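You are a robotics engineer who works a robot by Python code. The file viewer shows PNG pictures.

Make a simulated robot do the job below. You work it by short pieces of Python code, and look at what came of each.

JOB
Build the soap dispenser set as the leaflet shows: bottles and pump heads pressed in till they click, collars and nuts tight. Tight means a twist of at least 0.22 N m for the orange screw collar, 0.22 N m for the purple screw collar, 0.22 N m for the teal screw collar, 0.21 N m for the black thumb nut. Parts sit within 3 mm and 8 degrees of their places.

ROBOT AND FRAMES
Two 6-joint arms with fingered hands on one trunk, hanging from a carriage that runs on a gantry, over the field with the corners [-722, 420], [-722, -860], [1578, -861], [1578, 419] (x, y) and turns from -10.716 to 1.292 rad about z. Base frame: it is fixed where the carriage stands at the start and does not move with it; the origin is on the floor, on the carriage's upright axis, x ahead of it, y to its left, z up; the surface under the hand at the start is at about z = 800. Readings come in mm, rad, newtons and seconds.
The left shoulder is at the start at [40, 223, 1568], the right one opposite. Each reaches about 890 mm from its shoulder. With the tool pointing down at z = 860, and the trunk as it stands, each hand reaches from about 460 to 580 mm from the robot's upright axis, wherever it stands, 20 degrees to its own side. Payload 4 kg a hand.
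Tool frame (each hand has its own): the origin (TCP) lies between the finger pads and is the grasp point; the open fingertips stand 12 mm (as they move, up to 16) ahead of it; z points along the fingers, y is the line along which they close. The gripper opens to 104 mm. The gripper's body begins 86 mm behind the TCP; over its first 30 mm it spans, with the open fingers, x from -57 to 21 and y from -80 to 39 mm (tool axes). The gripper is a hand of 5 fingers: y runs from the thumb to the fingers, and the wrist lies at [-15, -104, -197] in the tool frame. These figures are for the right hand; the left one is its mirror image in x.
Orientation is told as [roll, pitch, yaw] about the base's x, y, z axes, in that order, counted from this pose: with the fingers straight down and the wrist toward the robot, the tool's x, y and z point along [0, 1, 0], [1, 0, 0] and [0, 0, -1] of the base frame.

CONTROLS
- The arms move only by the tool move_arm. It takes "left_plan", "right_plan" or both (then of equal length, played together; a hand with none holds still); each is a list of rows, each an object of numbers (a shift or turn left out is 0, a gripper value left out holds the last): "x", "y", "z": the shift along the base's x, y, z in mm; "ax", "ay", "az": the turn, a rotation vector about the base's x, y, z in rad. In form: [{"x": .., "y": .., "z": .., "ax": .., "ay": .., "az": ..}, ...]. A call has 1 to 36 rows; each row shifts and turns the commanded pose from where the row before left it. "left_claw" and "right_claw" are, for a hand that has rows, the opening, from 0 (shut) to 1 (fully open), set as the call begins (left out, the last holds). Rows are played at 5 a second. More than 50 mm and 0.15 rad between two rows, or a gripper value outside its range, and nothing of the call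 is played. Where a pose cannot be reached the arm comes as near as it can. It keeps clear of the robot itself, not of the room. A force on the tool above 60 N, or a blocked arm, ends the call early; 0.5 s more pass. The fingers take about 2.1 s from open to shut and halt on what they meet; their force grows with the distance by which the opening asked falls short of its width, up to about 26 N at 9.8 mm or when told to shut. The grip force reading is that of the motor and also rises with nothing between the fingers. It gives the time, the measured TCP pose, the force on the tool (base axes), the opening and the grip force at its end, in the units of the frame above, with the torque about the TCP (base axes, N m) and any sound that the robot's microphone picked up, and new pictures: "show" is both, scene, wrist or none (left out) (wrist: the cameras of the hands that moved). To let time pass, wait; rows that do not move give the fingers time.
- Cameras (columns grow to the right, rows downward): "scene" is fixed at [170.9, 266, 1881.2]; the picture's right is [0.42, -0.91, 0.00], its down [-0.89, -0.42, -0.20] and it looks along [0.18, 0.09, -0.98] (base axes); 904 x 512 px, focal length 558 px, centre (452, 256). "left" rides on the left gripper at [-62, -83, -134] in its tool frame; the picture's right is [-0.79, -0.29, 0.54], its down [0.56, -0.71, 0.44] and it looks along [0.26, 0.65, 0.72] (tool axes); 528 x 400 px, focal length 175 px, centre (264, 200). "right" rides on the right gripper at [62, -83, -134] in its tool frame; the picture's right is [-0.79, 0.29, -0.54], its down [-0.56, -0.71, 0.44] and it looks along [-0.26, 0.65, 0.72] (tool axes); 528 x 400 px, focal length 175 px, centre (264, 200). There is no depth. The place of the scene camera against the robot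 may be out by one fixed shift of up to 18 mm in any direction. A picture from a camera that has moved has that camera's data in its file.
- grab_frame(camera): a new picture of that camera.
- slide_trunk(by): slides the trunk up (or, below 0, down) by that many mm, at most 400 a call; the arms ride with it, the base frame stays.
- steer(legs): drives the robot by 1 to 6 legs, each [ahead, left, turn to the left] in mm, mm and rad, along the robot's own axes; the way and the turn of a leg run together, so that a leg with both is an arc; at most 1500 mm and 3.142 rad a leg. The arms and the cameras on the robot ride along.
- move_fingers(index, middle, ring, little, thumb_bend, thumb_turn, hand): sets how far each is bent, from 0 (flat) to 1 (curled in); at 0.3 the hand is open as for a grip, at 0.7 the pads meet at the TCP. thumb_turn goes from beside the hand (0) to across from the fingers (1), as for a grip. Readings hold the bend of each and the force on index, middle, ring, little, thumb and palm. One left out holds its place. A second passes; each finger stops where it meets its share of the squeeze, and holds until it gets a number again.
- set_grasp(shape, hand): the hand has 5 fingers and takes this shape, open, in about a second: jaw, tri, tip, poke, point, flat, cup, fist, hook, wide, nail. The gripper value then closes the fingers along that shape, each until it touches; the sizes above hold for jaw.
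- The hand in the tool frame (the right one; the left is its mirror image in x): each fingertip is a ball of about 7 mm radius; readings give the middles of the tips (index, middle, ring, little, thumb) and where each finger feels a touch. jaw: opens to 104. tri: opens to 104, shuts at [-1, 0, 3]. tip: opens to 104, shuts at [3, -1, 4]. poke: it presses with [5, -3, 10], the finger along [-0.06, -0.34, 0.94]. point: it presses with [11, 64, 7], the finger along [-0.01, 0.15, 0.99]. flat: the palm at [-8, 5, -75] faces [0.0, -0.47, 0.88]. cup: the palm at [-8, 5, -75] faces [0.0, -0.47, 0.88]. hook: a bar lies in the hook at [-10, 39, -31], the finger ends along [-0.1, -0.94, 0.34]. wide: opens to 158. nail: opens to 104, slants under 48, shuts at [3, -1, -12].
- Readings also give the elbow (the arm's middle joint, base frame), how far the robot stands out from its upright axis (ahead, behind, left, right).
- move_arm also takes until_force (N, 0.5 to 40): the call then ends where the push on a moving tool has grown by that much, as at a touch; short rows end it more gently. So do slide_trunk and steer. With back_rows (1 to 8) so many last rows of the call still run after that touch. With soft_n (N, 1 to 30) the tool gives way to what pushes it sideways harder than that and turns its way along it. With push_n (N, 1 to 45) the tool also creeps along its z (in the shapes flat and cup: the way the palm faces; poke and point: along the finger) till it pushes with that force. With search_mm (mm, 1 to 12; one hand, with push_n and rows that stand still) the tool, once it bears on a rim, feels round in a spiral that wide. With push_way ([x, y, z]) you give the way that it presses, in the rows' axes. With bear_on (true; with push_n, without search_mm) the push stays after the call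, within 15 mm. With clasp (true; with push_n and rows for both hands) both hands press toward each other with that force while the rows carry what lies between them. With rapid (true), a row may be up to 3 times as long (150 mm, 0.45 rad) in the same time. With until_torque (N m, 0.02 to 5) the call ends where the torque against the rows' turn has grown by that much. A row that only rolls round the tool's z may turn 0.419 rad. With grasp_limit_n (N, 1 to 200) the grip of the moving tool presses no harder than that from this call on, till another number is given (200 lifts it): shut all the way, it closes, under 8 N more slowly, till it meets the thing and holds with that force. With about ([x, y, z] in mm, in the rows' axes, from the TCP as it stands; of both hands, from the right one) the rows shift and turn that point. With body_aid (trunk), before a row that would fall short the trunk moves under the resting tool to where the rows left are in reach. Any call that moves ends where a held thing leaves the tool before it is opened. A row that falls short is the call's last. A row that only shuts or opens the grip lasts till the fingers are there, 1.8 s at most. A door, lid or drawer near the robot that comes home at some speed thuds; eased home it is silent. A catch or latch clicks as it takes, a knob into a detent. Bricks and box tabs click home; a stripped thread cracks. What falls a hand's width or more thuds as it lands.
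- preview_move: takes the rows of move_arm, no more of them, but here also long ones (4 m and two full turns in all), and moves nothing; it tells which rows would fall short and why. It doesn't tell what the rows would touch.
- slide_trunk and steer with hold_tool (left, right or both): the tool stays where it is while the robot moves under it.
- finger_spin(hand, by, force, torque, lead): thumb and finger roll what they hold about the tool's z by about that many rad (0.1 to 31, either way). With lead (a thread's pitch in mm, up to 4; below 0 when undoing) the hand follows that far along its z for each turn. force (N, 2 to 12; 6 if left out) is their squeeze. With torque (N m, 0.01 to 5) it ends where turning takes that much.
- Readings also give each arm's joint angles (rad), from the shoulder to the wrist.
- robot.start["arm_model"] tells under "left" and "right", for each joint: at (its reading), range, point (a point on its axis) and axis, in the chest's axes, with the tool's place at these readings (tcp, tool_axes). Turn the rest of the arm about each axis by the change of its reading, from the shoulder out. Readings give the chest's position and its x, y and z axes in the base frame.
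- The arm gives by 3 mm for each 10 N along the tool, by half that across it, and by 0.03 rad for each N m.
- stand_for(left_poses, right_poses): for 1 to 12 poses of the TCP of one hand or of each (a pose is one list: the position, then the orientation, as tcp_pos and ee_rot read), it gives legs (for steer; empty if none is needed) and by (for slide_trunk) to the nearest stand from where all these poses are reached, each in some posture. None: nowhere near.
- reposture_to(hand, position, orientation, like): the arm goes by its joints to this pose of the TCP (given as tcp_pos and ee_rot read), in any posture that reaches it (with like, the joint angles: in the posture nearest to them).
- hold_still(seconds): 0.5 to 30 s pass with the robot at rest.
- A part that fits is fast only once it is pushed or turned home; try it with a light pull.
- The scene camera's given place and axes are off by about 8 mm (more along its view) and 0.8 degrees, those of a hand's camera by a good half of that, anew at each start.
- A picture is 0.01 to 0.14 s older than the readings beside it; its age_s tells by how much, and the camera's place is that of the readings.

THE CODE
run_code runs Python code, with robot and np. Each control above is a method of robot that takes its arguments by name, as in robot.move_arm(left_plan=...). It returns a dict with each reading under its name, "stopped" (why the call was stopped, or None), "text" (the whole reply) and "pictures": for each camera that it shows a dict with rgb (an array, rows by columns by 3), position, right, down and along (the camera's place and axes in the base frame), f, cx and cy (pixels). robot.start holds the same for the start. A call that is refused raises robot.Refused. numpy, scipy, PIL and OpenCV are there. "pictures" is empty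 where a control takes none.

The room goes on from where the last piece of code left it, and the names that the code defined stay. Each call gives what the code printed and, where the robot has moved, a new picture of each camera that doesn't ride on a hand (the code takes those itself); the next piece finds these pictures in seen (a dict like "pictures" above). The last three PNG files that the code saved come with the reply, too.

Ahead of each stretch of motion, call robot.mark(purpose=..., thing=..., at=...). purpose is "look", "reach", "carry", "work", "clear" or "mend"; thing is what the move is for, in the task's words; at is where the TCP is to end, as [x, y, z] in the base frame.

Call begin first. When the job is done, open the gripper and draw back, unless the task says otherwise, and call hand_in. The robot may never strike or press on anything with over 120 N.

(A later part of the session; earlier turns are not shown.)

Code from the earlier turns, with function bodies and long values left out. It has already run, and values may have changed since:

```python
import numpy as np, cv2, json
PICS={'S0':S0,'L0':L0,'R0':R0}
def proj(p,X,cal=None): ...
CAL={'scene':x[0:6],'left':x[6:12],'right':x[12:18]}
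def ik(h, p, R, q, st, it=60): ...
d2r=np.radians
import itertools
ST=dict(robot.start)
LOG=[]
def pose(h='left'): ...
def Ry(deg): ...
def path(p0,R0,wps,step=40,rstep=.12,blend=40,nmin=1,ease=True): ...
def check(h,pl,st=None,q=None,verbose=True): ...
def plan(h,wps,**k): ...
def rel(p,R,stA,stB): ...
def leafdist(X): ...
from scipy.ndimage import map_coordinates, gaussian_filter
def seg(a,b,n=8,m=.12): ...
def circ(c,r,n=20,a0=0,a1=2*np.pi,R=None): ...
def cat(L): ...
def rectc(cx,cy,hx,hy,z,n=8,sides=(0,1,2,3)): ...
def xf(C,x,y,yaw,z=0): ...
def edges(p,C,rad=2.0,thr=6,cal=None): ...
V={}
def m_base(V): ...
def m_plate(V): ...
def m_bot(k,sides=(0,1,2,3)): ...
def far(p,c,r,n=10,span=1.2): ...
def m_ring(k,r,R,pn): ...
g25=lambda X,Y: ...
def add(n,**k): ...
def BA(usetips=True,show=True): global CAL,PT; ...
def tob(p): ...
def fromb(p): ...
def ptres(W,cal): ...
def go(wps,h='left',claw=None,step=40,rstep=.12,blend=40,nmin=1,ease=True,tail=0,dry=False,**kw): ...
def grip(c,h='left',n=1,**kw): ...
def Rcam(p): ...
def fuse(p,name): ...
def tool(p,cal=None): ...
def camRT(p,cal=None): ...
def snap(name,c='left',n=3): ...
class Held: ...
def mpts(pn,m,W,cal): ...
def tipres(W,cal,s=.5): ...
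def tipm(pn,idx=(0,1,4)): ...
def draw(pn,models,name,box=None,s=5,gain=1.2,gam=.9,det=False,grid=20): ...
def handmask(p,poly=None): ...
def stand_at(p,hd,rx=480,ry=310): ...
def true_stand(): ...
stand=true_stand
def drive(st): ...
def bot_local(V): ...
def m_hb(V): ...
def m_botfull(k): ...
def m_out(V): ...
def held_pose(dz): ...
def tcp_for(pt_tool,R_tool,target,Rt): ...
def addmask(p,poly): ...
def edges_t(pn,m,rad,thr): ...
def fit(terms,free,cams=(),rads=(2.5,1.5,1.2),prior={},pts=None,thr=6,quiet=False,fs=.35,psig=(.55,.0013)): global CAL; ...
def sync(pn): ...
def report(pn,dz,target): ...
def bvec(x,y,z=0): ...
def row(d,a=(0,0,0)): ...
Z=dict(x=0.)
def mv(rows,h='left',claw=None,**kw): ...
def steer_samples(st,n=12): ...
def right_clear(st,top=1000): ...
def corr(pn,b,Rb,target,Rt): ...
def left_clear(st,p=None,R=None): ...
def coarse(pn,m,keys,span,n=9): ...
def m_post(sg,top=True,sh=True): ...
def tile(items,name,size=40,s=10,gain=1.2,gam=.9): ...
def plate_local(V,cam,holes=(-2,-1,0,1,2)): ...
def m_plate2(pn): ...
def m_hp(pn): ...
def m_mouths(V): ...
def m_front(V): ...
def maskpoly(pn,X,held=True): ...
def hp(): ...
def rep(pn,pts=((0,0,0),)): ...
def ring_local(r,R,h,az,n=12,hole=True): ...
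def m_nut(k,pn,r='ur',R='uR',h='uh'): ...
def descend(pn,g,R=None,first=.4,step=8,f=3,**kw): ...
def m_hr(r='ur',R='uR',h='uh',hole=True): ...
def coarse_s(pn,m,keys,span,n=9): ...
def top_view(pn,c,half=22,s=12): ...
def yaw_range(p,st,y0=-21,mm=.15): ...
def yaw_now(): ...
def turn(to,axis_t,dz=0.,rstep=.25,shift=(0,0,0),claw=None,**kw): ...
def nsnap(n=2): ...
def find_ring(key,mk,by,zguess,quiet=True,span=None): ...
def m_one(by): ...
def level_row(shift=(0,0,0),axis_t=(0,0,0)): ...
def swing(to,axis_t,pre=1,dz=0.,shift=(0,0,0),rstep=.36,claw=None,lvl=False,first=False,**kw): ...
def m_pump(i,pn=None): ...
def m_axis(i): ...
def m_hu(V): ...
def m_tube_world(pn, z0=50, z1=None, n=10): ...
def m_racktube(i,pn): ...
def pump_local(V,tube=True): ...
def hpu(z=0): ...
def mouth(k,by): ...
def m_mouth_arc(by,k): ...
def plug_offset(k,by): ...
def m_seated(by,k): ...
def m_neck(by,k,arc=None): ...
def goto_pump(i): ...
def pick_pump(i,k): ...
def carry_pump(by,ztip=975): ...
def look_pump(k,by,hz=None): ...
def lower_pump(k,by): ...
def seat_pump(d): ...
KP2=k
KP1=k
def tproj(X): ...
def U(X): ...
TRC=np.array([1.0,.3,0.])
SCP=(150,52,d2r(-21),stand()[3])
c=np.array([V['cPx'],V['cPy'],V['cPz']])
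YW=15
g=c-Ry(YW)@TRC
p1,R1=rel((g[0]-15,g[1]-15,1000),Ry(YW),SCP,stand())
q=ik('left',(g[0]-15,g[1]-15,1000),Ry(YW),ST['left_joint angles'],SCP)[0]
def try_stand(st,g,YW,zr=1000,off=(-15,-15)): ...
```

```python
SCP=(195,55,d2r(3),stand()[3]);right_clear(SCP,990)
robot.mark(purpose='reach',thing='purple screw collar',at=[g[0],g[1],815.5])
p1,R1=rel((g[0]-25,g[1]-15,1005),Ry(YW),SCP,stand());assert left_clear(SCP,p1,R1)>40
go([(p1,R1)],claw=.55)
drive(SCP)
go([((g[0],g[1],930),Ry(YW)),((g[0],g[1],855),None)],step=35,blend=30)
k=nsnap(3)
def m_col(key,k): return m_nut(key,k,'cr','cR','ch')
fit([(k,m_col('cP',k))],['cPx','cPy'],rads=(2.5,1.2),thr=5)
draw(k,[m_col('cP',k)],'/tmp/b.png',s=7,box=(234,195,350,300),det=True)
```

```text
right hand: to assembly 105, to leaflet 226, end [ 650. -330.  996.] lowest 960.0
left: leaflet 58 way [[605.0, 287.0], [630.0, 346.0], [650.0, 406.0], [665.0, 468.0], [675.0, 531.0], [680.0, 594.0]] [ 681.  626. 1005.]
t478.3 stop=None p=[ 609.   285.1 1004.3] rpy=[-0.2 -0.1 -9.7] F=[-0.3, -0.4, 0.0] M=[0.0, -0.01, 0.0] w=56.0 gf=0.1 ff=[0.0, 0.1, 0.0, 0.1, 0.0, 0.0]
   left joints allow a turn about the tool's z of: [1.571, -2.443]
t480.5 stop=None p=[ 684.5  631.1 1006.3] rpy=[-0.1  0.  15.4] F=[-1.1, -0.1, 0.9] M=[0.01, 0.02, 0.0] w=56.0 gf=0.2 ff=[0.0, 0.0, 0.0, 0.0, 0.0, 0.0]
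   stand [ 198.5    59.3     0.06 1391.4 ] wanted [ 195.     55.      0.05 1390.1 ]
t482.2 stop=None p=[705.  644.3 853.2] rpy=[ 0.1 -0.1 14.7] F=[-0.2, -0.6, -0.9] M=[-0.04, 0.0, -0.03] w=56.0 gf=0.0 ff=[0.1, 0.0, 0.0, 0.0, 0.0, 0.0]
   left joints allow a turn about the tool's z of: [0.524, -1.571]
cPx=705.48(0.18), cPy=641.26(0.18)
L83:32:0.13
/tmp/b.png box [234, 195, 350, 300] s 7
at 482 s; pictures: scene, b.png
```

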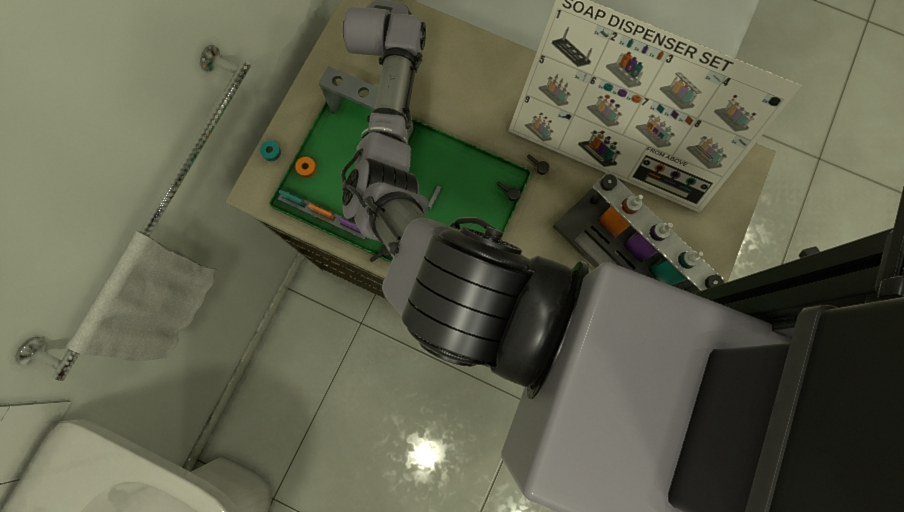

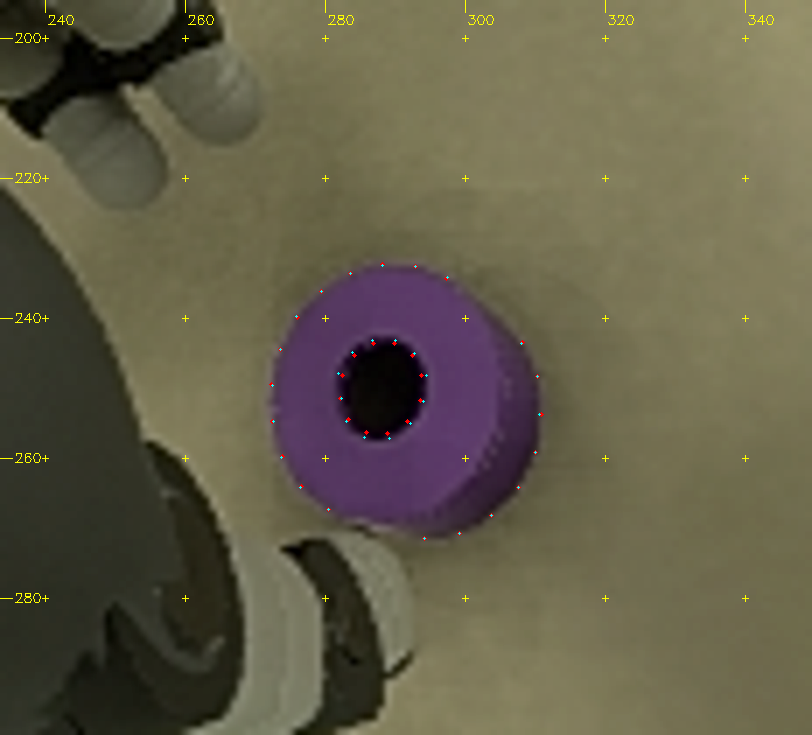

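```python
fit([(k,m_col('cP',k))],['cPx','cPy','cr','cR','ch'],rads=(1.5,1.2),thr=5,prior=dict(ch=1))
c=np.array([V['cPx'],V['cPy'],V['cPz']]);g=c-Ry(YW)@TRC;g[2]=816.3
descend(k,g,Ry(YW),first=.35,step=9)
assert LOG[-1]['stopped'] is None
grip(0,n=4,grasp_limit_n=14)
k=nsnap(3)
V.update(hx=1.,hy=.3,hz=pose()[0][2]-816.4,hrx=0,hry=0,hrz=0)
HC=m_hr('cr','cR','ch')
draw(k,[HC],'/tmp/b.png',s=8,box=(224,200,320,290),det=True)
```

```text
cPx=705.46(0.16), cPy=641.29(0.18), cr=7.51(0.18), cR=19.36(0.16), ch=15.89(0.77)
L83:32:0.06
t484.0 stop=None p=[707.6 637.8 819. ] rpy=[-0.1 -0.1 15.4] F=[-0.9, -0.3, -0.1] M=[-0.04, -0.01, -0.01] w=56.0 gf=0.0 ff=[0.1, 0.0, 0.0, 0.0, 0.1, 0.1]
   left joints allow a turn about the tool's z of: [0.349, -1.222]
t486.4 stop=None p=[707.5 637.9 819.1] rpy=[ 0.1 -0.2 15.4] F=[-0.8, -0.3, 0.1] M=[-0.01, 0.03, 0.02] w=30.1 gf=14.3 ff=[5.7, 6.6, 0.0, 0.0, 12.3, 0.1]
   left_mean force: [-0.16, -0.09, -0.06]
   left_touch: [[-4.2, 16.1, 3.8], [9.8, 17.2, 2.6], -, -, [0.6, -19.0, 3.1]]
   right_mean force: [0.02, 0.08, -0.03]
   left joints allow a turn about the tool's z of: [0.349, -1.222]
   tips [[-7.3, 20.7, 4.3], [10.2, 21.6, 2.6], [26.4, -7.4, -62.8], [41.8, -10.0, -67.4], [0.1, -23.0, 3.3]]
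/tmp/b.png box [224, 200, 320, 290] s 8
at 486 s; pictures: scene, b.png
```

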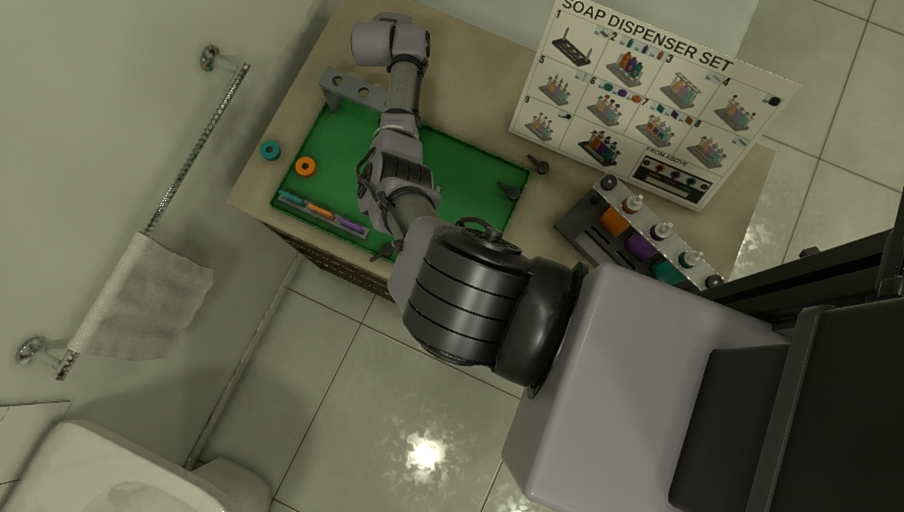

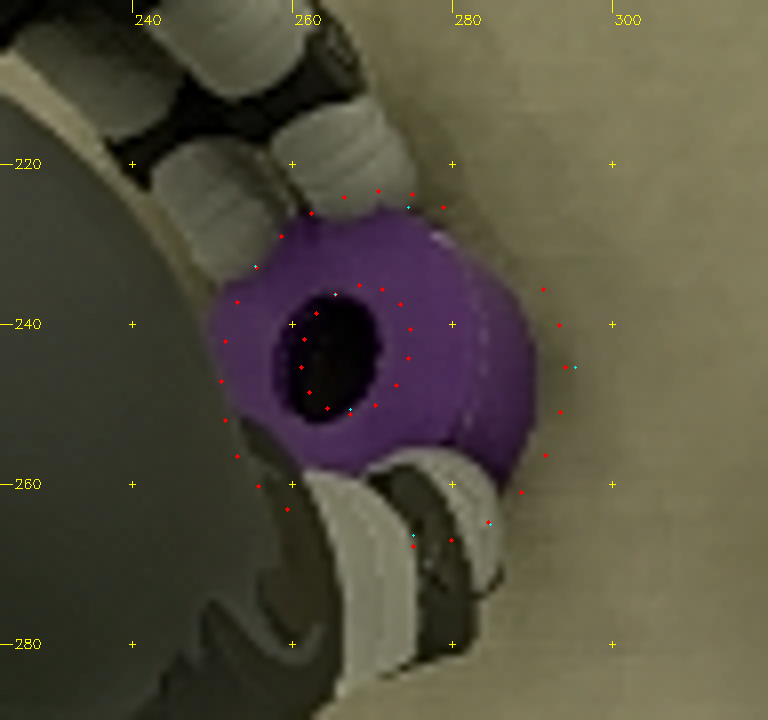

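```python
coarse(k,HC,['hx','hy'],[4,4],n=9)
fit([(k,HC)],['hx','hy'],rads=(1.5,1.2))
robot.mark(purpose='reach',thing='purple screw collar',at=[706,640,815])
R=pose()[1];s_=R@np.array([V['hx']-1.2,V['hy']-0,0]);print(s_)
mv([row([s_[0]*.5,s_[1]*.5,-1]),row([s_[0]*.5,s_[1]*.5,-3]),Z],claw=.42)
grip(0,n=2,grasp_limit_n=14)
k=nsnap(3)
V.update(hx=1.,hy=.3,hz=pose()[0][2]-816.4)
coarse(k,HC,['hx','hy'],[4,4],n=9)
fit([(k,HC)],['hx','hy'],rads=(1.5,1.2))
draw(k,[HC],'/tmp/b.png',s=8,box=(224,200,320,290),det=True)
```

```text
coarse {'hx': np.float64(5.0), 'hy': np.float64(1.3)}
hx=4.79(0.17), hy=1.33(0.20)
L84:24:0.18
[0.33 3.82 0.01]
t487.5 stop=None p=[706.5 642.9 814.2] rpy=[ 0.1 -0.2 15.4] F=[-0.9, -0.1, 1.1] M=[0.0, 0.01, -0.01] w=41.7 gf=0.1 ff=[0.1, 0.0, 0.0, 0.0, 0.0, 0.0]
   left joints allow a turn about the tool's z of: [0.349, -1.222]
t488.8 stop=None p=[706.7 642.8 814.4] rpy=[ 0.1 -0.2 15.4] F=[-0.7, 0.5, -0.1] M=[0.0, -0.02, -0.01] w=31.5 gf=6.1 ff=[1.1, 1.0, 0.1, 0.0, 2.3, 0.0]
   left_mean force: [-0.13, -0.13, 0.23]
   left_touch: [[-3.8, 14.0, 3.9], [8.7, 16.3, 3.7], -, -, [0.6, -17.9, 3.1]]
   right_mean force: [-0.22, 0.16, -0.03]
   left joints allow a turn about the tool's z of: [0.349, -1.222]
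   tips [[-6.5, 19.3, 3.5], [9.2, 23.2, 4.2], [25.4, -7.6, -55.5], [42.0, -10.6, -61.8], [-0.8, -25.1, 3.1]]
coarse {'hx': np.float64(5.0), 'hy': np.float64(-0.7)}
hx=6.21(0.18), hy=0.02(0.19)
L85:24:0.18
/tmp/b.png box [224, 200, 320, 290] s 8
at 489 s; pictures: scene, b.png
```

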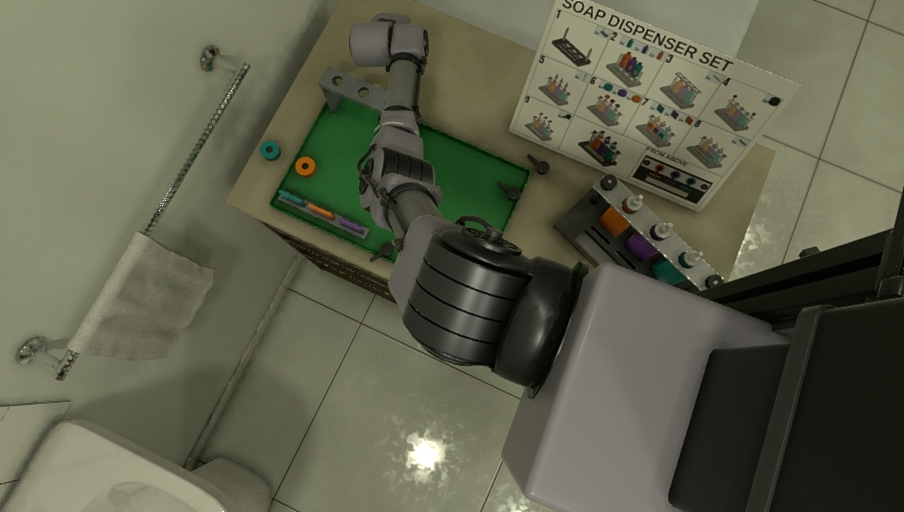

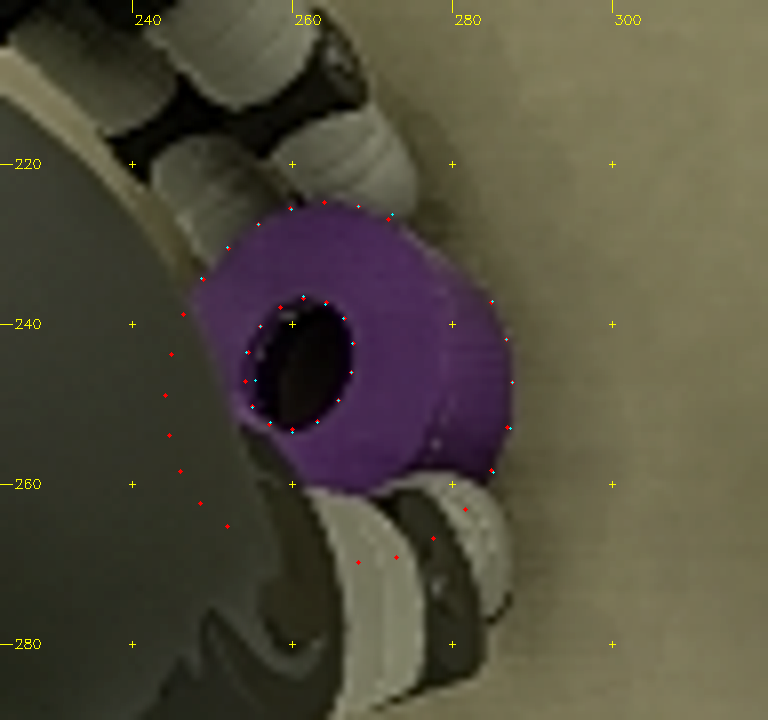

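```python
robot.mark(purpose='carry',thing='purple screw collar',at=[690,630,1010])
grip(0,n=2,grasp_limit_n=16)
assert ST['left_finger forces'][4]>5
p0,_=pose()
go([(p0+[0,0,30],None)],step=12,ease=False)
k=nsnap(3)
coarse(k,HC,['hx','hy'],[3,3],n=7)
fit([(k,HC)],['hx','hy','hrx','hry'],rads=(1.5,1.2),prior=dict(hrx=2,hry=2))
draw(k,[HC],'/tmp/b.png',s=8,box=(224,200,320,290),det=True)
```

```text
t489.7 stop=None p=[706.7 642.8 814.4] rpy=[ 0.1 -0.2 15.4] F=[0.9, 0.6, 0.7] M=[0.02, -0.05, 0.02] w=28.2 gf=11.0 ff=[4.0, 5.1, 0.1, 0.0, 9.4, 0.1]
   left_mean force: [-0.01, -0.25, 0.03]
   left_touch: [[-3.7, 13.9, 3.7], [9.1, 17.6, 3.9], -, -, [1.1, -17.7, 2.9]]
   right_mean force: [-0.3, -0.07, 0.01]
   left joints allow a turn about the tool's z of: [0.349, -1.222]
   tips [[-6.7, 17.8, 3.7], [10.2, 22.2, 4.2], [26.0, -6.5, -62.7], [42.1, -7.9, -68.6], [0.4, -22.6, 3.5]]
t490.8 stop=None p=[706.5 642.9 844.9] rpy=[ 0.1 -0.2 15.4] F=[0.8, -0.3, -0.1] M=[-0.01, -0.01, -0.03] w=27.8 gf=10.8 ff=[4.5, 4.9, 0.1, 0.0, 9.5, 0.1]
   left_touch: [[-3.8, 13.8, 4.1], [9.4, 16.3, 4.3], -, -, [1.5, -18.7, 2.8]]
   left joints allow a turn about the tool's z of: [0.524, -1.571]
coarse {'hx': np.float64(6.2), 'hy': np.float64(0.0)}
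hx=7.03(0.20), hy=0.43(0.21), hrx=-0.34(1.30), hry=-0.38(1.49)
L86:23:0.20
/tmp/b.png box [224, 200, 320, 290] s 8
at 491 s; pictures: scene, b.png
```

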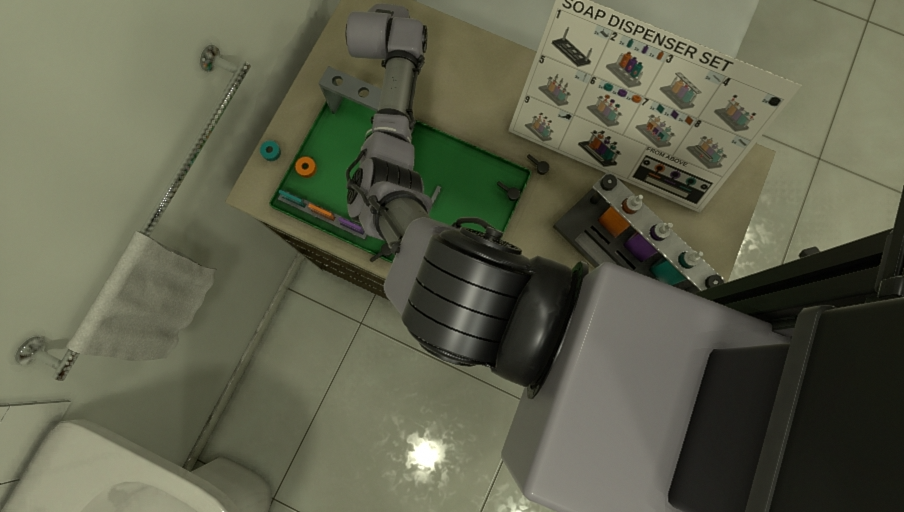

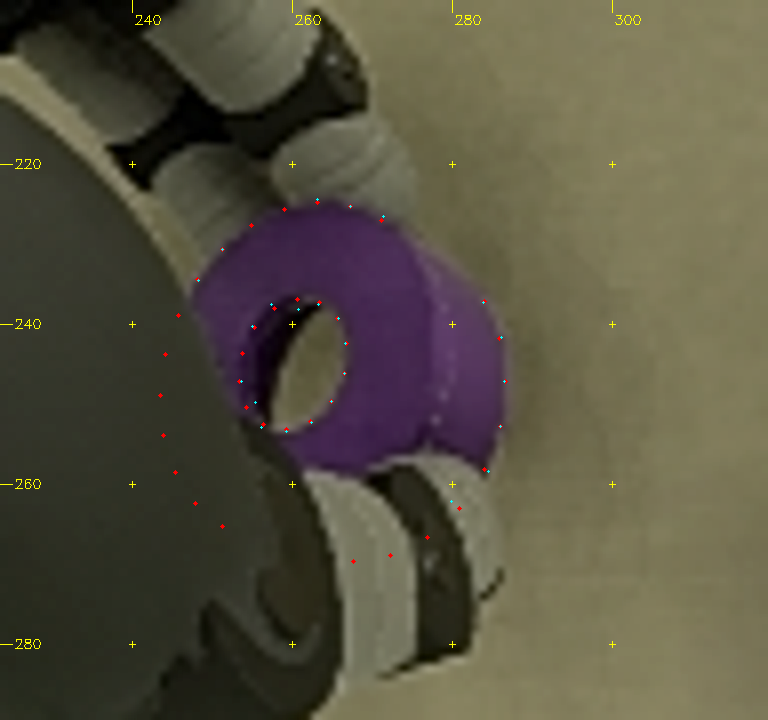

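```python
def carry_collar(by,yw,name,z=1022,via=None):
    P_=fromb([.7,by+1,0]);st=stand_at(P_,-21,500,360)
    b,Rb=hp();tg=np.array([P_[0],P_[1],z])-Ry(yw)@np.array([b[0],b[1],0])
    robot.mark(purpose='carry',thing=name,at=[P_[0],P_[1],952])
    p0,_=pose();p1,R1=rel(tg,Ry(yw),st,stand());assert left_clear(st,p1,R1)>40
    go((via or [((p0[0],p0[1],985),None)])+[(p1,R1)],step=35,blend=35)
    drive(st);return nsnap(4)
def m_seat(by,k):
    t=camRT(PICS[k])[1];c=fromb([0,by,0]);az=np.arctan2(t[1]-c[1],t[0]-c[0])-d2r(V['bw'])
    def f(V):
        c=lambda dz:(V['qx'],by+V['qy'],V['qz']+dz)
        return xf(cat([circ(c(V['tz']-V['fz']),V['tR'],10),circ(c(0),V['fR'],14,az+1.6,az+4.9),circ(c(-2.3),V['fR'],9,az-1.3,az+1.6)]),V['bx'],V['by'],V['bw'])
    return f
k=carry_collar(0,25,'purple screw collar')
V.update(qx=.7,qy=1.,qz=943.9)
draw(k,[HC,m_seat(0,k),m_front],'/tmp/b.png',s=5,box=(200,170,400,370))
```

```text
left: leaflet 59 way [[682.0, 444.0], [669.0, 365.0], [649.0, 287.0], [624.0, 211.0], [593.0, 138.0], [557.0, 66.0]] [ 536.   32. 1022.]
t493.4 stop=None p=[ 680.1  443.6 1020. ] rpy=[-0.3  0.2 49.3] F=[1.0, -0.2, -0.3] M=[-0.02, -0.05, -0.01] w=28.3 gf=11.3 ff=[5.3, 5.8, 0.0, 0.0, 10.7, 0.0]
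   left_touch: [[-3.4, 13.6, 3.7], [9.1, 16.5, 3.6], -, -, [0.9, -18.3, 2.6]]
   left joints allow a turn about the tool's z of: [2.443, -1.047]
t495.7 stop=None p=[ 540.7   21.2 1020.4] rpy=[-0.5  0.3 23.8] F=[0.4, -0.3, 0.4] M=[-0.01, 0.0, 0.03] w=27.9 gf=11.3 ff=[5.0, 5.6, 0.0, 0.1, 10.0, 0.0]
   left_touch: [[-4.4, 14.4, 4.2], [9.0, 17.7, 4.0], -, -, [1.4, -18.0, 2.6]]
   stand [ -62.2  -118.7    -0.39 1391.1 ] wanted [ -62.09 -118.27   -0.37 1391.4 ]
/tmp/b.png box [200, 170, 400, 370] s 5
at 496 s; pictures: scene, b.png
```

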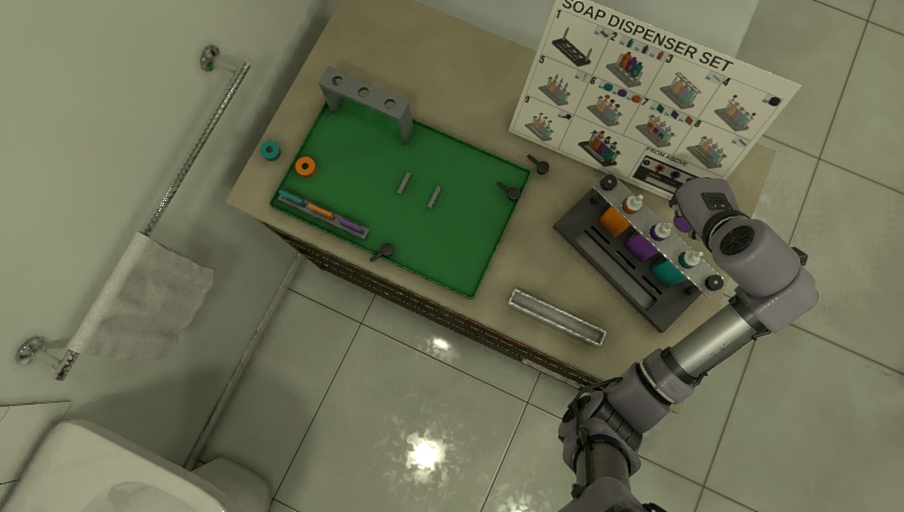

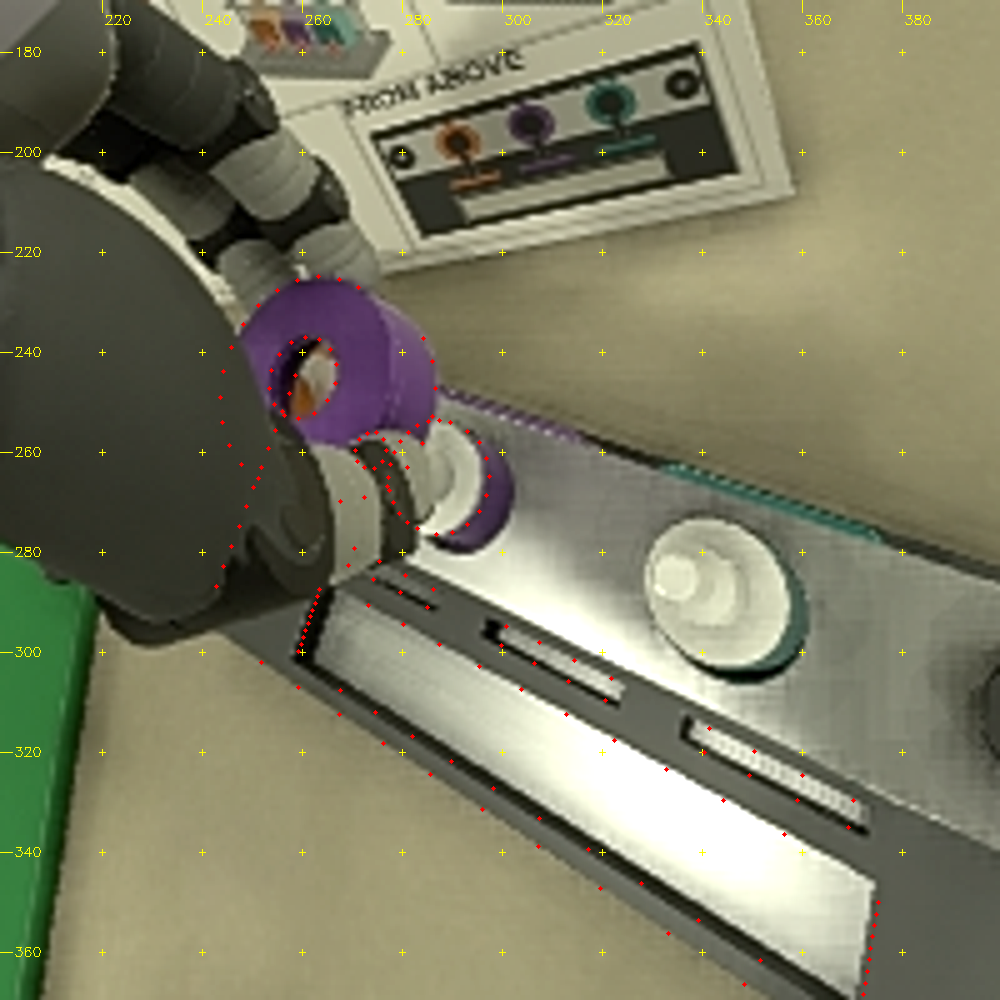

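```python
def m_seat2(key,by,k,parts='sf'):
    t=camRT(PICS[k])[1];c=fromb([0,by,0]);az=np.arctan2(t[1]-c[1],t[0]-c[0])-d2r(V['bw'])
    def f(V):
        c=lambda dz:(V[key+'x'],by+V[key+'y'],V['qz']+dz);L=[]
        if 's' in parts: L.append(circ(c(V['tz']-V['fz']),V['tR'],10))
        if 'f' in parts: L+=[circ(c(0),V['fR'],6,az+1.7,az+2.5),circ(c(0),V['fR'],6,az+3.9,az+4.7)]
        if 'f' in parts or 'n' in parts: L.append(circ(c(-2.3),V['fR'],11,az-1.3,az+1.6))
        return xf(cat(L),V['bx'],V['by'],V['bw'])
    return f
for key in('qO','qP','qT'): V[key+'x']=.7;V[key+'y']=1.
V['qz']=943.9
snap('S19','scene',4)
KC=k
maskpoly(k,np.vstack([circ((V['hx'],V['hy'],V['hz']+z),20.5)[0] for z in(0,16)]))
terms=[(KP1,m_front),(KP2,m_front),(KP1,m_seat2('qO',68,KP1)),(KP1,m_seat2('qP',0,KP1)),(KP2,m_seat2('qP',0,KP2)),(KP2,m_seat2('qT',-68,KP2)),(k,m_seat2('qT',-68,k)),(k,m_seat2('qP',0,k,'n'))]+[('S19',m_seat2(a,b_,'S19')) for a,b_ in(('qO',68),('qP',0),('qT',-68))]
fit(terms,['qOx','qOy','qPx','qPy','qTx','qTy','qz'],(KP1,KP2,k),rads=(2.5,1.5,1.2),thr=5)
tile([(KP1,[terms[2][1]],fromb([0,68,955])),(KP1,[terms[3][1]],fromb([0,0,955])),(KP2,[terms[4][1]],fromb([0,0,955])),(KP2,[terms[5][1]],fromb([0,-68,955])),(k,[terms[6][1]],fromb([0,-68,955])),(k,[terms[7][1]],fromb([0,0,945]))],'/tmp/a.png',size=44,s=8)
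```

```text
qOx=1.20(0.27), qOy=1.11(0.19), qPx=0.72(0.23), qPy=1.12(0.14), qTx=1.25(0.24), qTy=0.69(0.18), qz=943.52(0.46)
L82 [ 0.33 -0.28  0.23] [-0.09  0.06 -0.01] sd [0.2  0.19 0.3 ]
L77 [0.47 0.56 0.11] [-0.09  0.07  0.02] sd [0.19 0.19 0.28]
L87 [ 0.23 -1.45 -0.41] [-0.03 -0.01  0.01] sd [0.23 0.29 0.5 ]
L82:80:0.23 L77:84:0.23 L82:27:0.11 L82:31:0.11 L77:31:0.17 L77:32:0.13 L87:29:0.09 L87:11:0.21 S19:33:0.13 S19:31:0.24 S19:33:0.35
at 496 s; pictures: t.png, a.png
```

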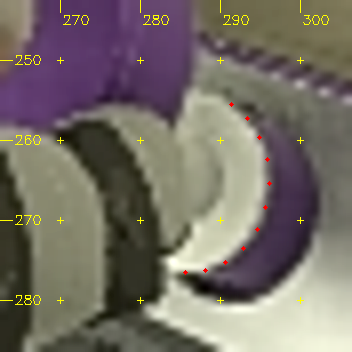

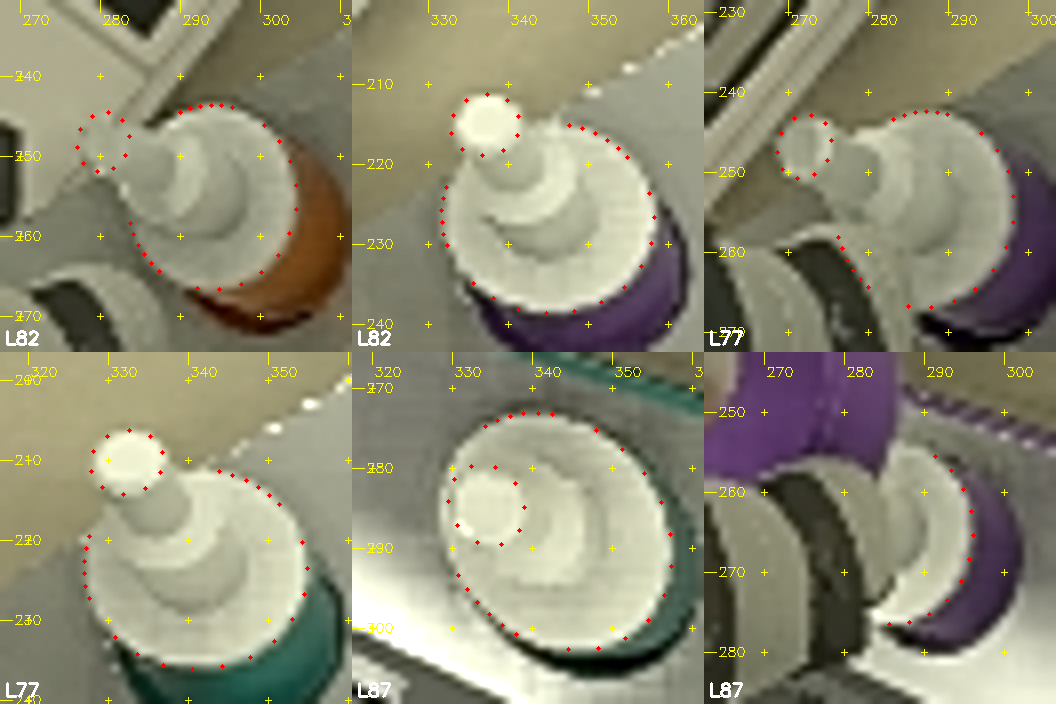

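```python
V['qz']=943.7
def col_hand(k,tilt=False):
    fit([(k,HC)],['hx','hy']+(['hrx','hry'] if tilt else []),rads=(1.5,1.2),prior=dict(hx=1,hy=1,hrx=1.5,hry=1.5))
col_hand(k)
def col_to(k,key,by,ztop,yw,first=None,step=10,f=2):
    sync(k);P_=fromb([V[key+'x'],by+V[key+'y'],0]);b,_=hp();w=[]
    for z in ([first] if first else [])+[ztop]:
        w.append((np.array([P_[0],P_[1],z])-Ry(yw)@b,Ry(yw)))
    return go(w,step=step,blend=5,until_force=f)
col_to(k,'qP',0,982,25,first=1004)
k=nsnap(3);col_hand(k)
draw(k,[HC,m_seat2('qP',0,k),m_seat2('qT',-68,k)],'/tmp/b.png',s=7,box=(234,215,384,315))
```

```text
hx=6.89(0.21), hy=0.43(0.18)
L87:24:0.19
t497.9 stop=None p=[535.8  32.3 979.8] rpy=[ 0.2 -0.2 24.8] F=[0.1, -0.1, -0.2] M=[0.03, -0.03, -0.01] w=27.5 gf=11.3 ff=[4.2, 6.2, 0.1, 0.1, 10.1, 0.1]
   left_touch: [[-4.0, 13.7, 4.6], [9.2, 17.6, 3.8], -, -, [0.8, -17.0, 2.8]]
   left joints allow a turn about the tool's z of: [2.443, -1.047]
hx=7.22(0.18), hy=0.52(0.20)
L88:21:0.07
/tmp/b.png box [234, 215, 384, 315] s 7
at 498 s; pictures: scene, b.png
```

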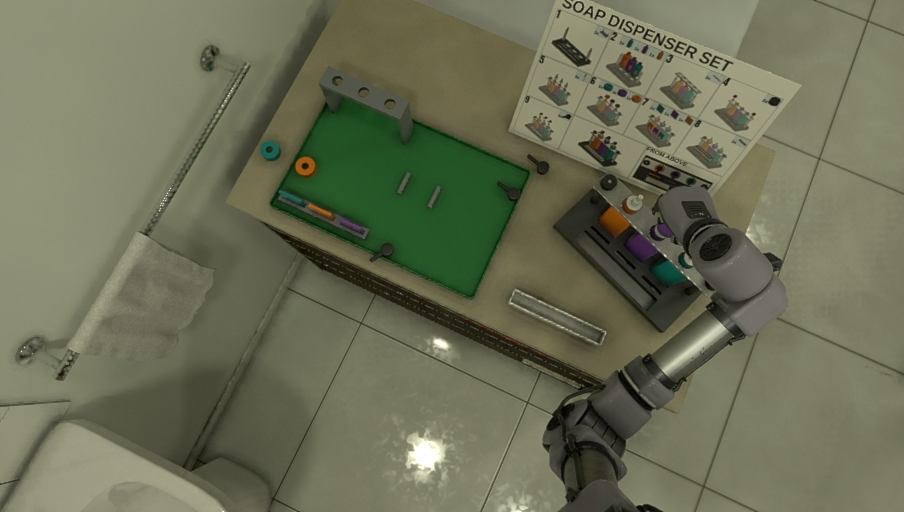

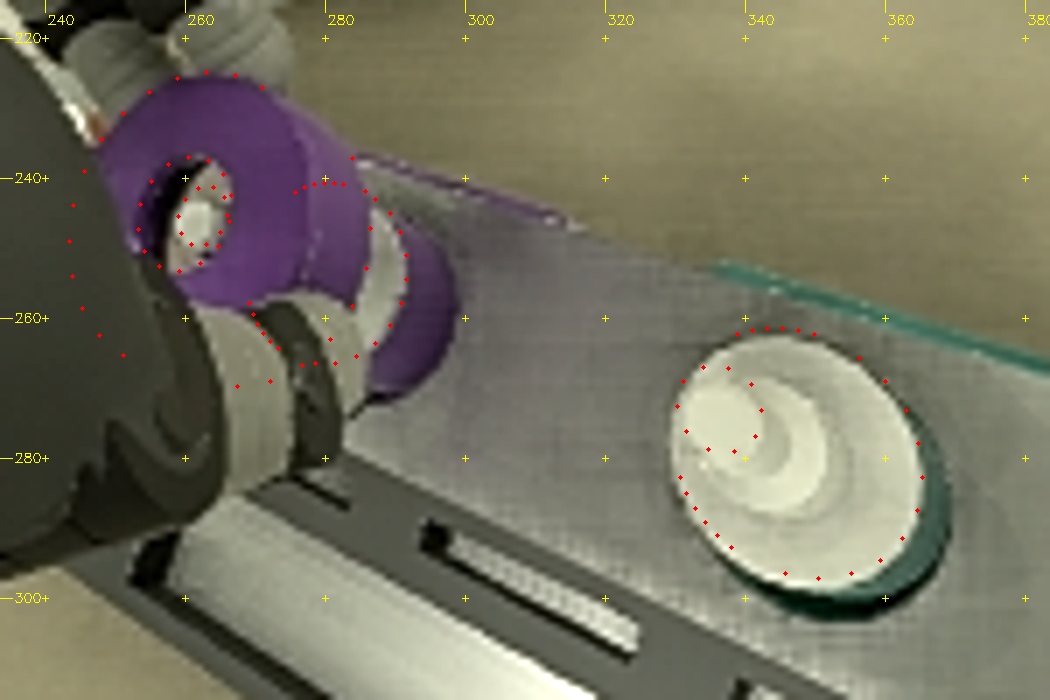

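```python
def col_off(k,key,by,others,parts='s'):
    PICS[k]['mask2']=PICS[k]['mask'].copy()
    p=PICS[k];m0=p['mask'];p['mask']=np.zeros_like(m0)
    fit([(k,m_seat2(a,b_,k)) for a,b_ in others]+[(k,m_seat2(key,by,k,parts))],[],(k,),rads=(2,1.2),thr=6)
    p['mask']=m0
    tp,tR=tool(p);w=tp+tR@hp()[0];P_=fromb([V[key+'x'],by+V[key+'y'],0]);print('collar top',w,'off',(w-P_)[:2]);return P_-w,w[2]
d,zt=col_off(k,'qP',0,[('qT',-68)])
draw(k,[HC,m_seat2('qP',0,k),m_seat2('qT',-68,k)],'/tmp/a.png',s=7,box=(234,215,384,315))
dz=zt-964.5
mv([row([d[0],d[1],-2])]+[row([0,0,-(dz-2)/4])]*4+[Z],until_force=2)
k=nsnap(3);col_hand(k)
d,zt=col_off(k,'qP',0,[('qT',-68)])
draw(k,[HC,m_seat2('qP',0,k),m_seat2('qT',-68,k)],'/tmp/b.png',s=7,box=(234,215,384,315))
```

```text
L88 [ 1.06 -0.23 -0.28] [-0.   -0.01  0.03] sd [0.14 0.14 0.39]
L88:29:0.13 L88:7:0.26
collar top [533.88  38.   981.61] off [ 0.1  -0.73]
/tmp/a.png box [234, 215, 384, 315] s 7
t499.3 stop=None p=[534.4  34.1 962.8] rpy=[ 0.2 -0.2 24.8] F=[0.0, 0.3, -0.4] M=[0.0, 0.01, 0.01] w=27.9 gf=11.1 ff=[4.6, 6.1, 0.0, 0.1, 10.2, 0.1]
   left_touch: [[-3.3, 14.2, 3.6], [8.3, 16.7, 4.3], -, -, [1.4, -18.3, 3.3]]
   left joints allow a turn about the tool's z of: [2.618, -1.222]
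hx=7.12(0.22), hy=0.47(0.20)
L89:20:0.13
L89 [ 0.46 -1.25 -0.29] [-0.01 -0.    0.02] sd [0.13 0.13 0.35]
L89:30:0.16 L89:7:0.08
collar top [533.05  39.33 964.98] off [-0.73  0.59]
/tmp/b.png box [234, 215, 384, 315] s 7
at 499 s; pictures: scene, a.png, b.png
```

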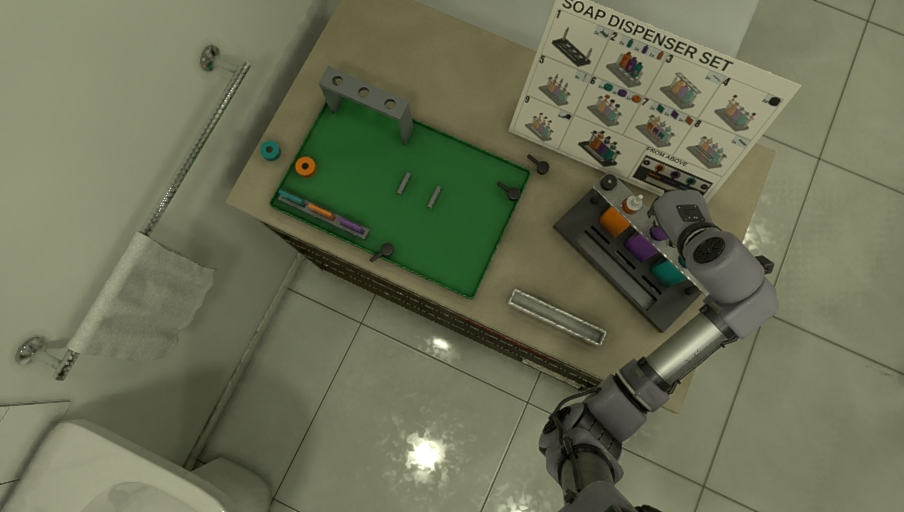

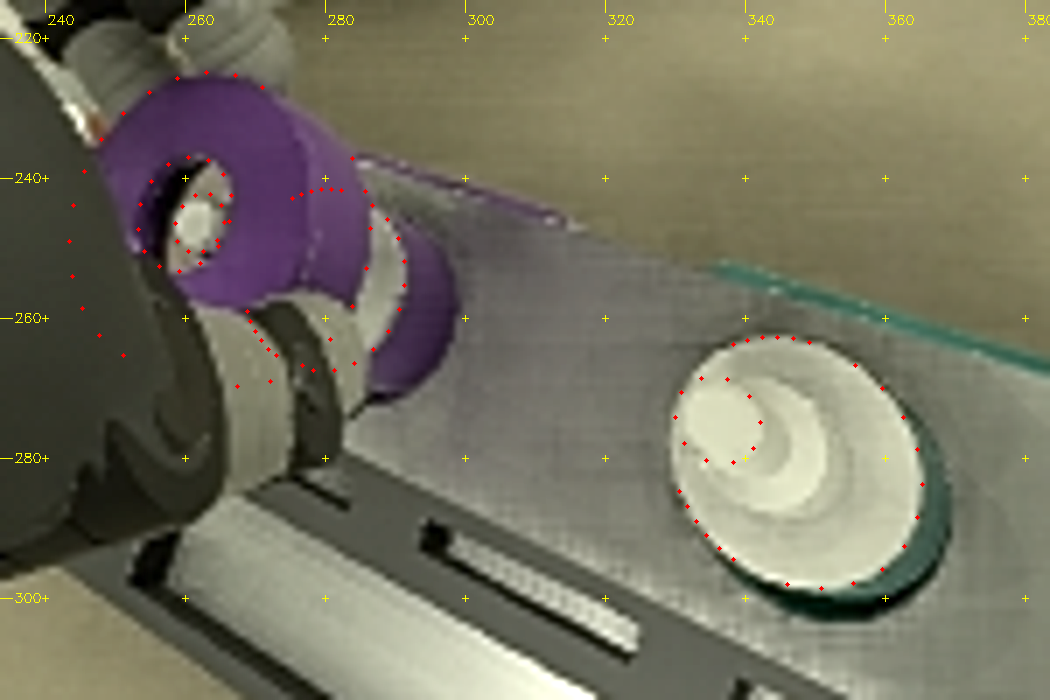

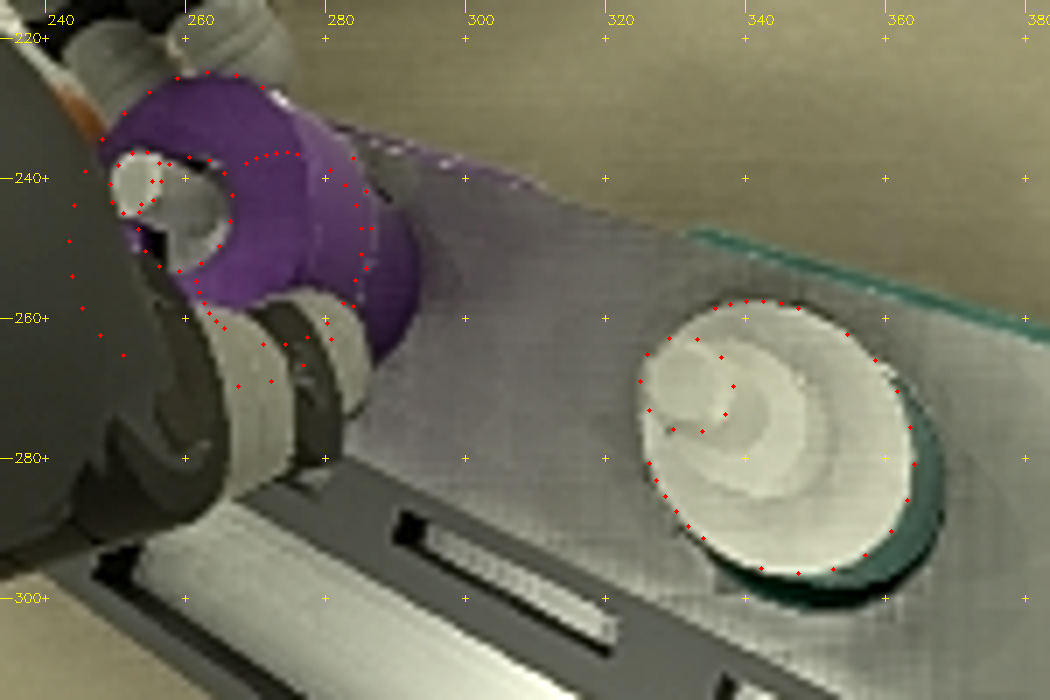

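```python
mv([row([d[0]*.8,d[1]*.8,-1])]+[row([0,0,-2.2])]*8+[Z],until_force=2)
k=nsnap(3);col_hand(k)
d,zt=col_off(k,'qP',0,[('qT',-68)])
draw(k,[HC,m_seat2('qP',0,k,'s'),m_seat2('qT',-68,k)],'/tmp/b.png',s=7,box=(234,215,384,315))
```

```text
t501.2 stop=stopped in row 7 (left hand): the force on the tool changed by as much as was asked; the commanded pose now lies on the row's line, as far along as the tool got p=[536.3  32.2 953.5] rpy=[ 0.3 -0.2 24.8] F=[-0.1, -0.8, 0.3] M=[-0.02, -0.05, 0.02] w=27.9 gf=12.4 ff=[5.4, 6.4, 0.0, 0.1, 11.3, 0.0]
   left_touch: [[-3.5, 13.1, 4.0], [9.4, 17.5, 3.1], -, -, [1.2, -18.1, 3.5]]
   left joints allow a turn about the tool's z of: [2.618, -1.222]
   heard: pop
   stopped in row 7 (left hand): the force on the tool changed by as much as was asked; the commanded pose now lies on the row's line, as far along as the tool got
hx=6.86(0.23), hy=0.29(0.20)
L90:21:0.23
L90 [ 0.45 -0.34 -0.05] [ 0.   -0.    0.01] sd [0.19 0.31 0.49]
L90:10:0.30 L90:3:0.47
collar top [533.87  39.16 955.37] off [0.09 0.43]
/tmp/b.png box [234, 215, 384, 315] s 7
at 501 s; pictures: scene, b.png
```

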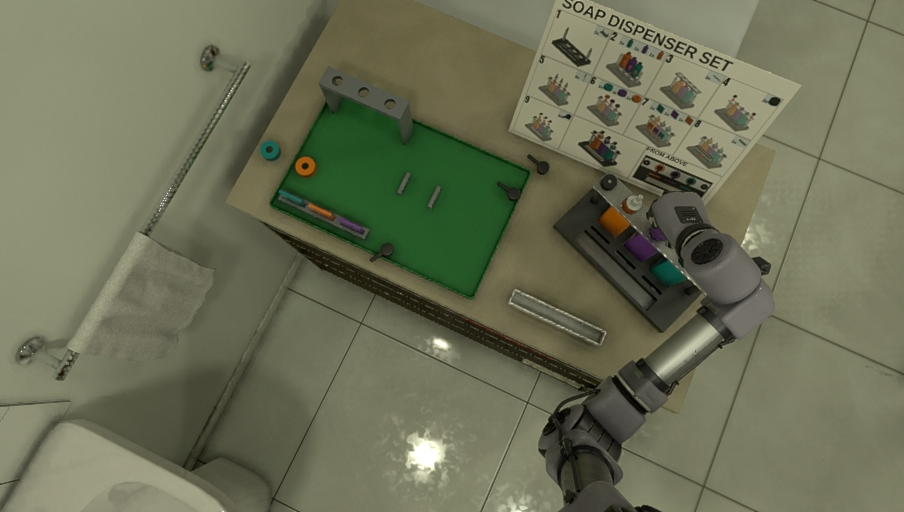

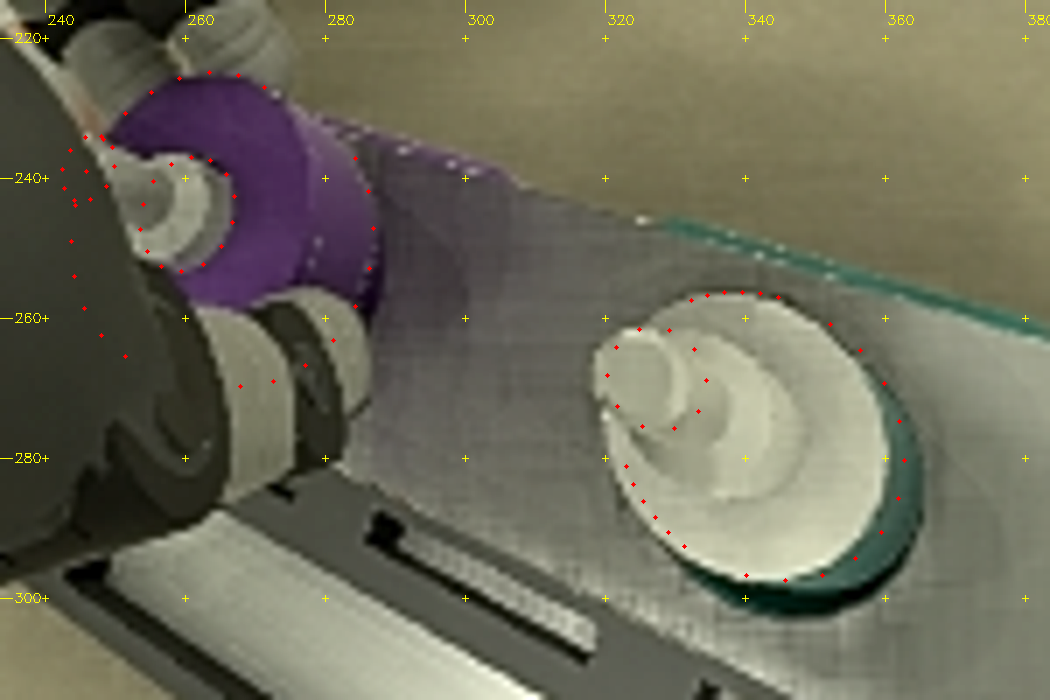

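```python
def cam_coarse(k,terms,span=3,n=7):
    p=PICS[k]
    if 'sm' not in p: p['sm']=[gaussian_filter(p['f32'][...,c],.5) for c in range(3)]
    X,T=cat([m(V) for m in terms]);best=(-1,None);c0=CAL[k].copy()
    for dx,dy,dz in itertools.product(np.linspace(-span,span,n),np.linspace(-span,span,n),(-1.5,0,1.5)):
        Y=X-[dx,dy,dz];u=proj(p,Y);t=proj(p,Y+.05*T)-u;t/=np.linalg.norm(t,axis=1)[:,None];nn=np.c_[-t[:,1],t[:,0]]
        a=u+.7*nn;c=u-.7*nn
        g=np.sqrt(sum((map_coordinates(ch,[a[:,1],a[:,0]],order=1,mode='nearest')-map_coordinates(ch,[c[:,1],c[:,0]],order=1,mode='nearest'))**2 for ch in p['sm']))
        s=np.sqrt(np.minimum(g,60)).sum()
        if s>best[0]: best=(s,[dx,dy,dz])
    CAL[k][:3]+=best[1];print('cam coarse',CAL[k][:3])
CAL[k]=np.zeros(6)
cam_coarse(k,[m_seat2('qT',-68,k)])
fit([(k,m_seat2('qT',-68,k))],[],(k,),rads=(1.5,1.2),psig=(1.5,.0013))
tp,tR=tool(PICS[k]);w=tp+tR@hp()[0];print(w,w-fromb([V['qPx'],V['qPy'],0]))
draw(k,[HC,m_seat2('qT',-68,k),m_front],'/tmp/b.png',s=5,box=(214,200,434,400))
```

```text
cam coarse [ 0.  -2.   1.5]
L90 [ 0.43 -1.79  0.22] [-0.01 -0.    0.  ] sd [0.15 0.18 0.68]
L90:31:0.10
[533.85  37.71 955.64] [  0.07  -1.02 955.64]
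/tmp/b.png box [214, 200, 434, 400] s 5
at 501 s; pictures: b.png
```

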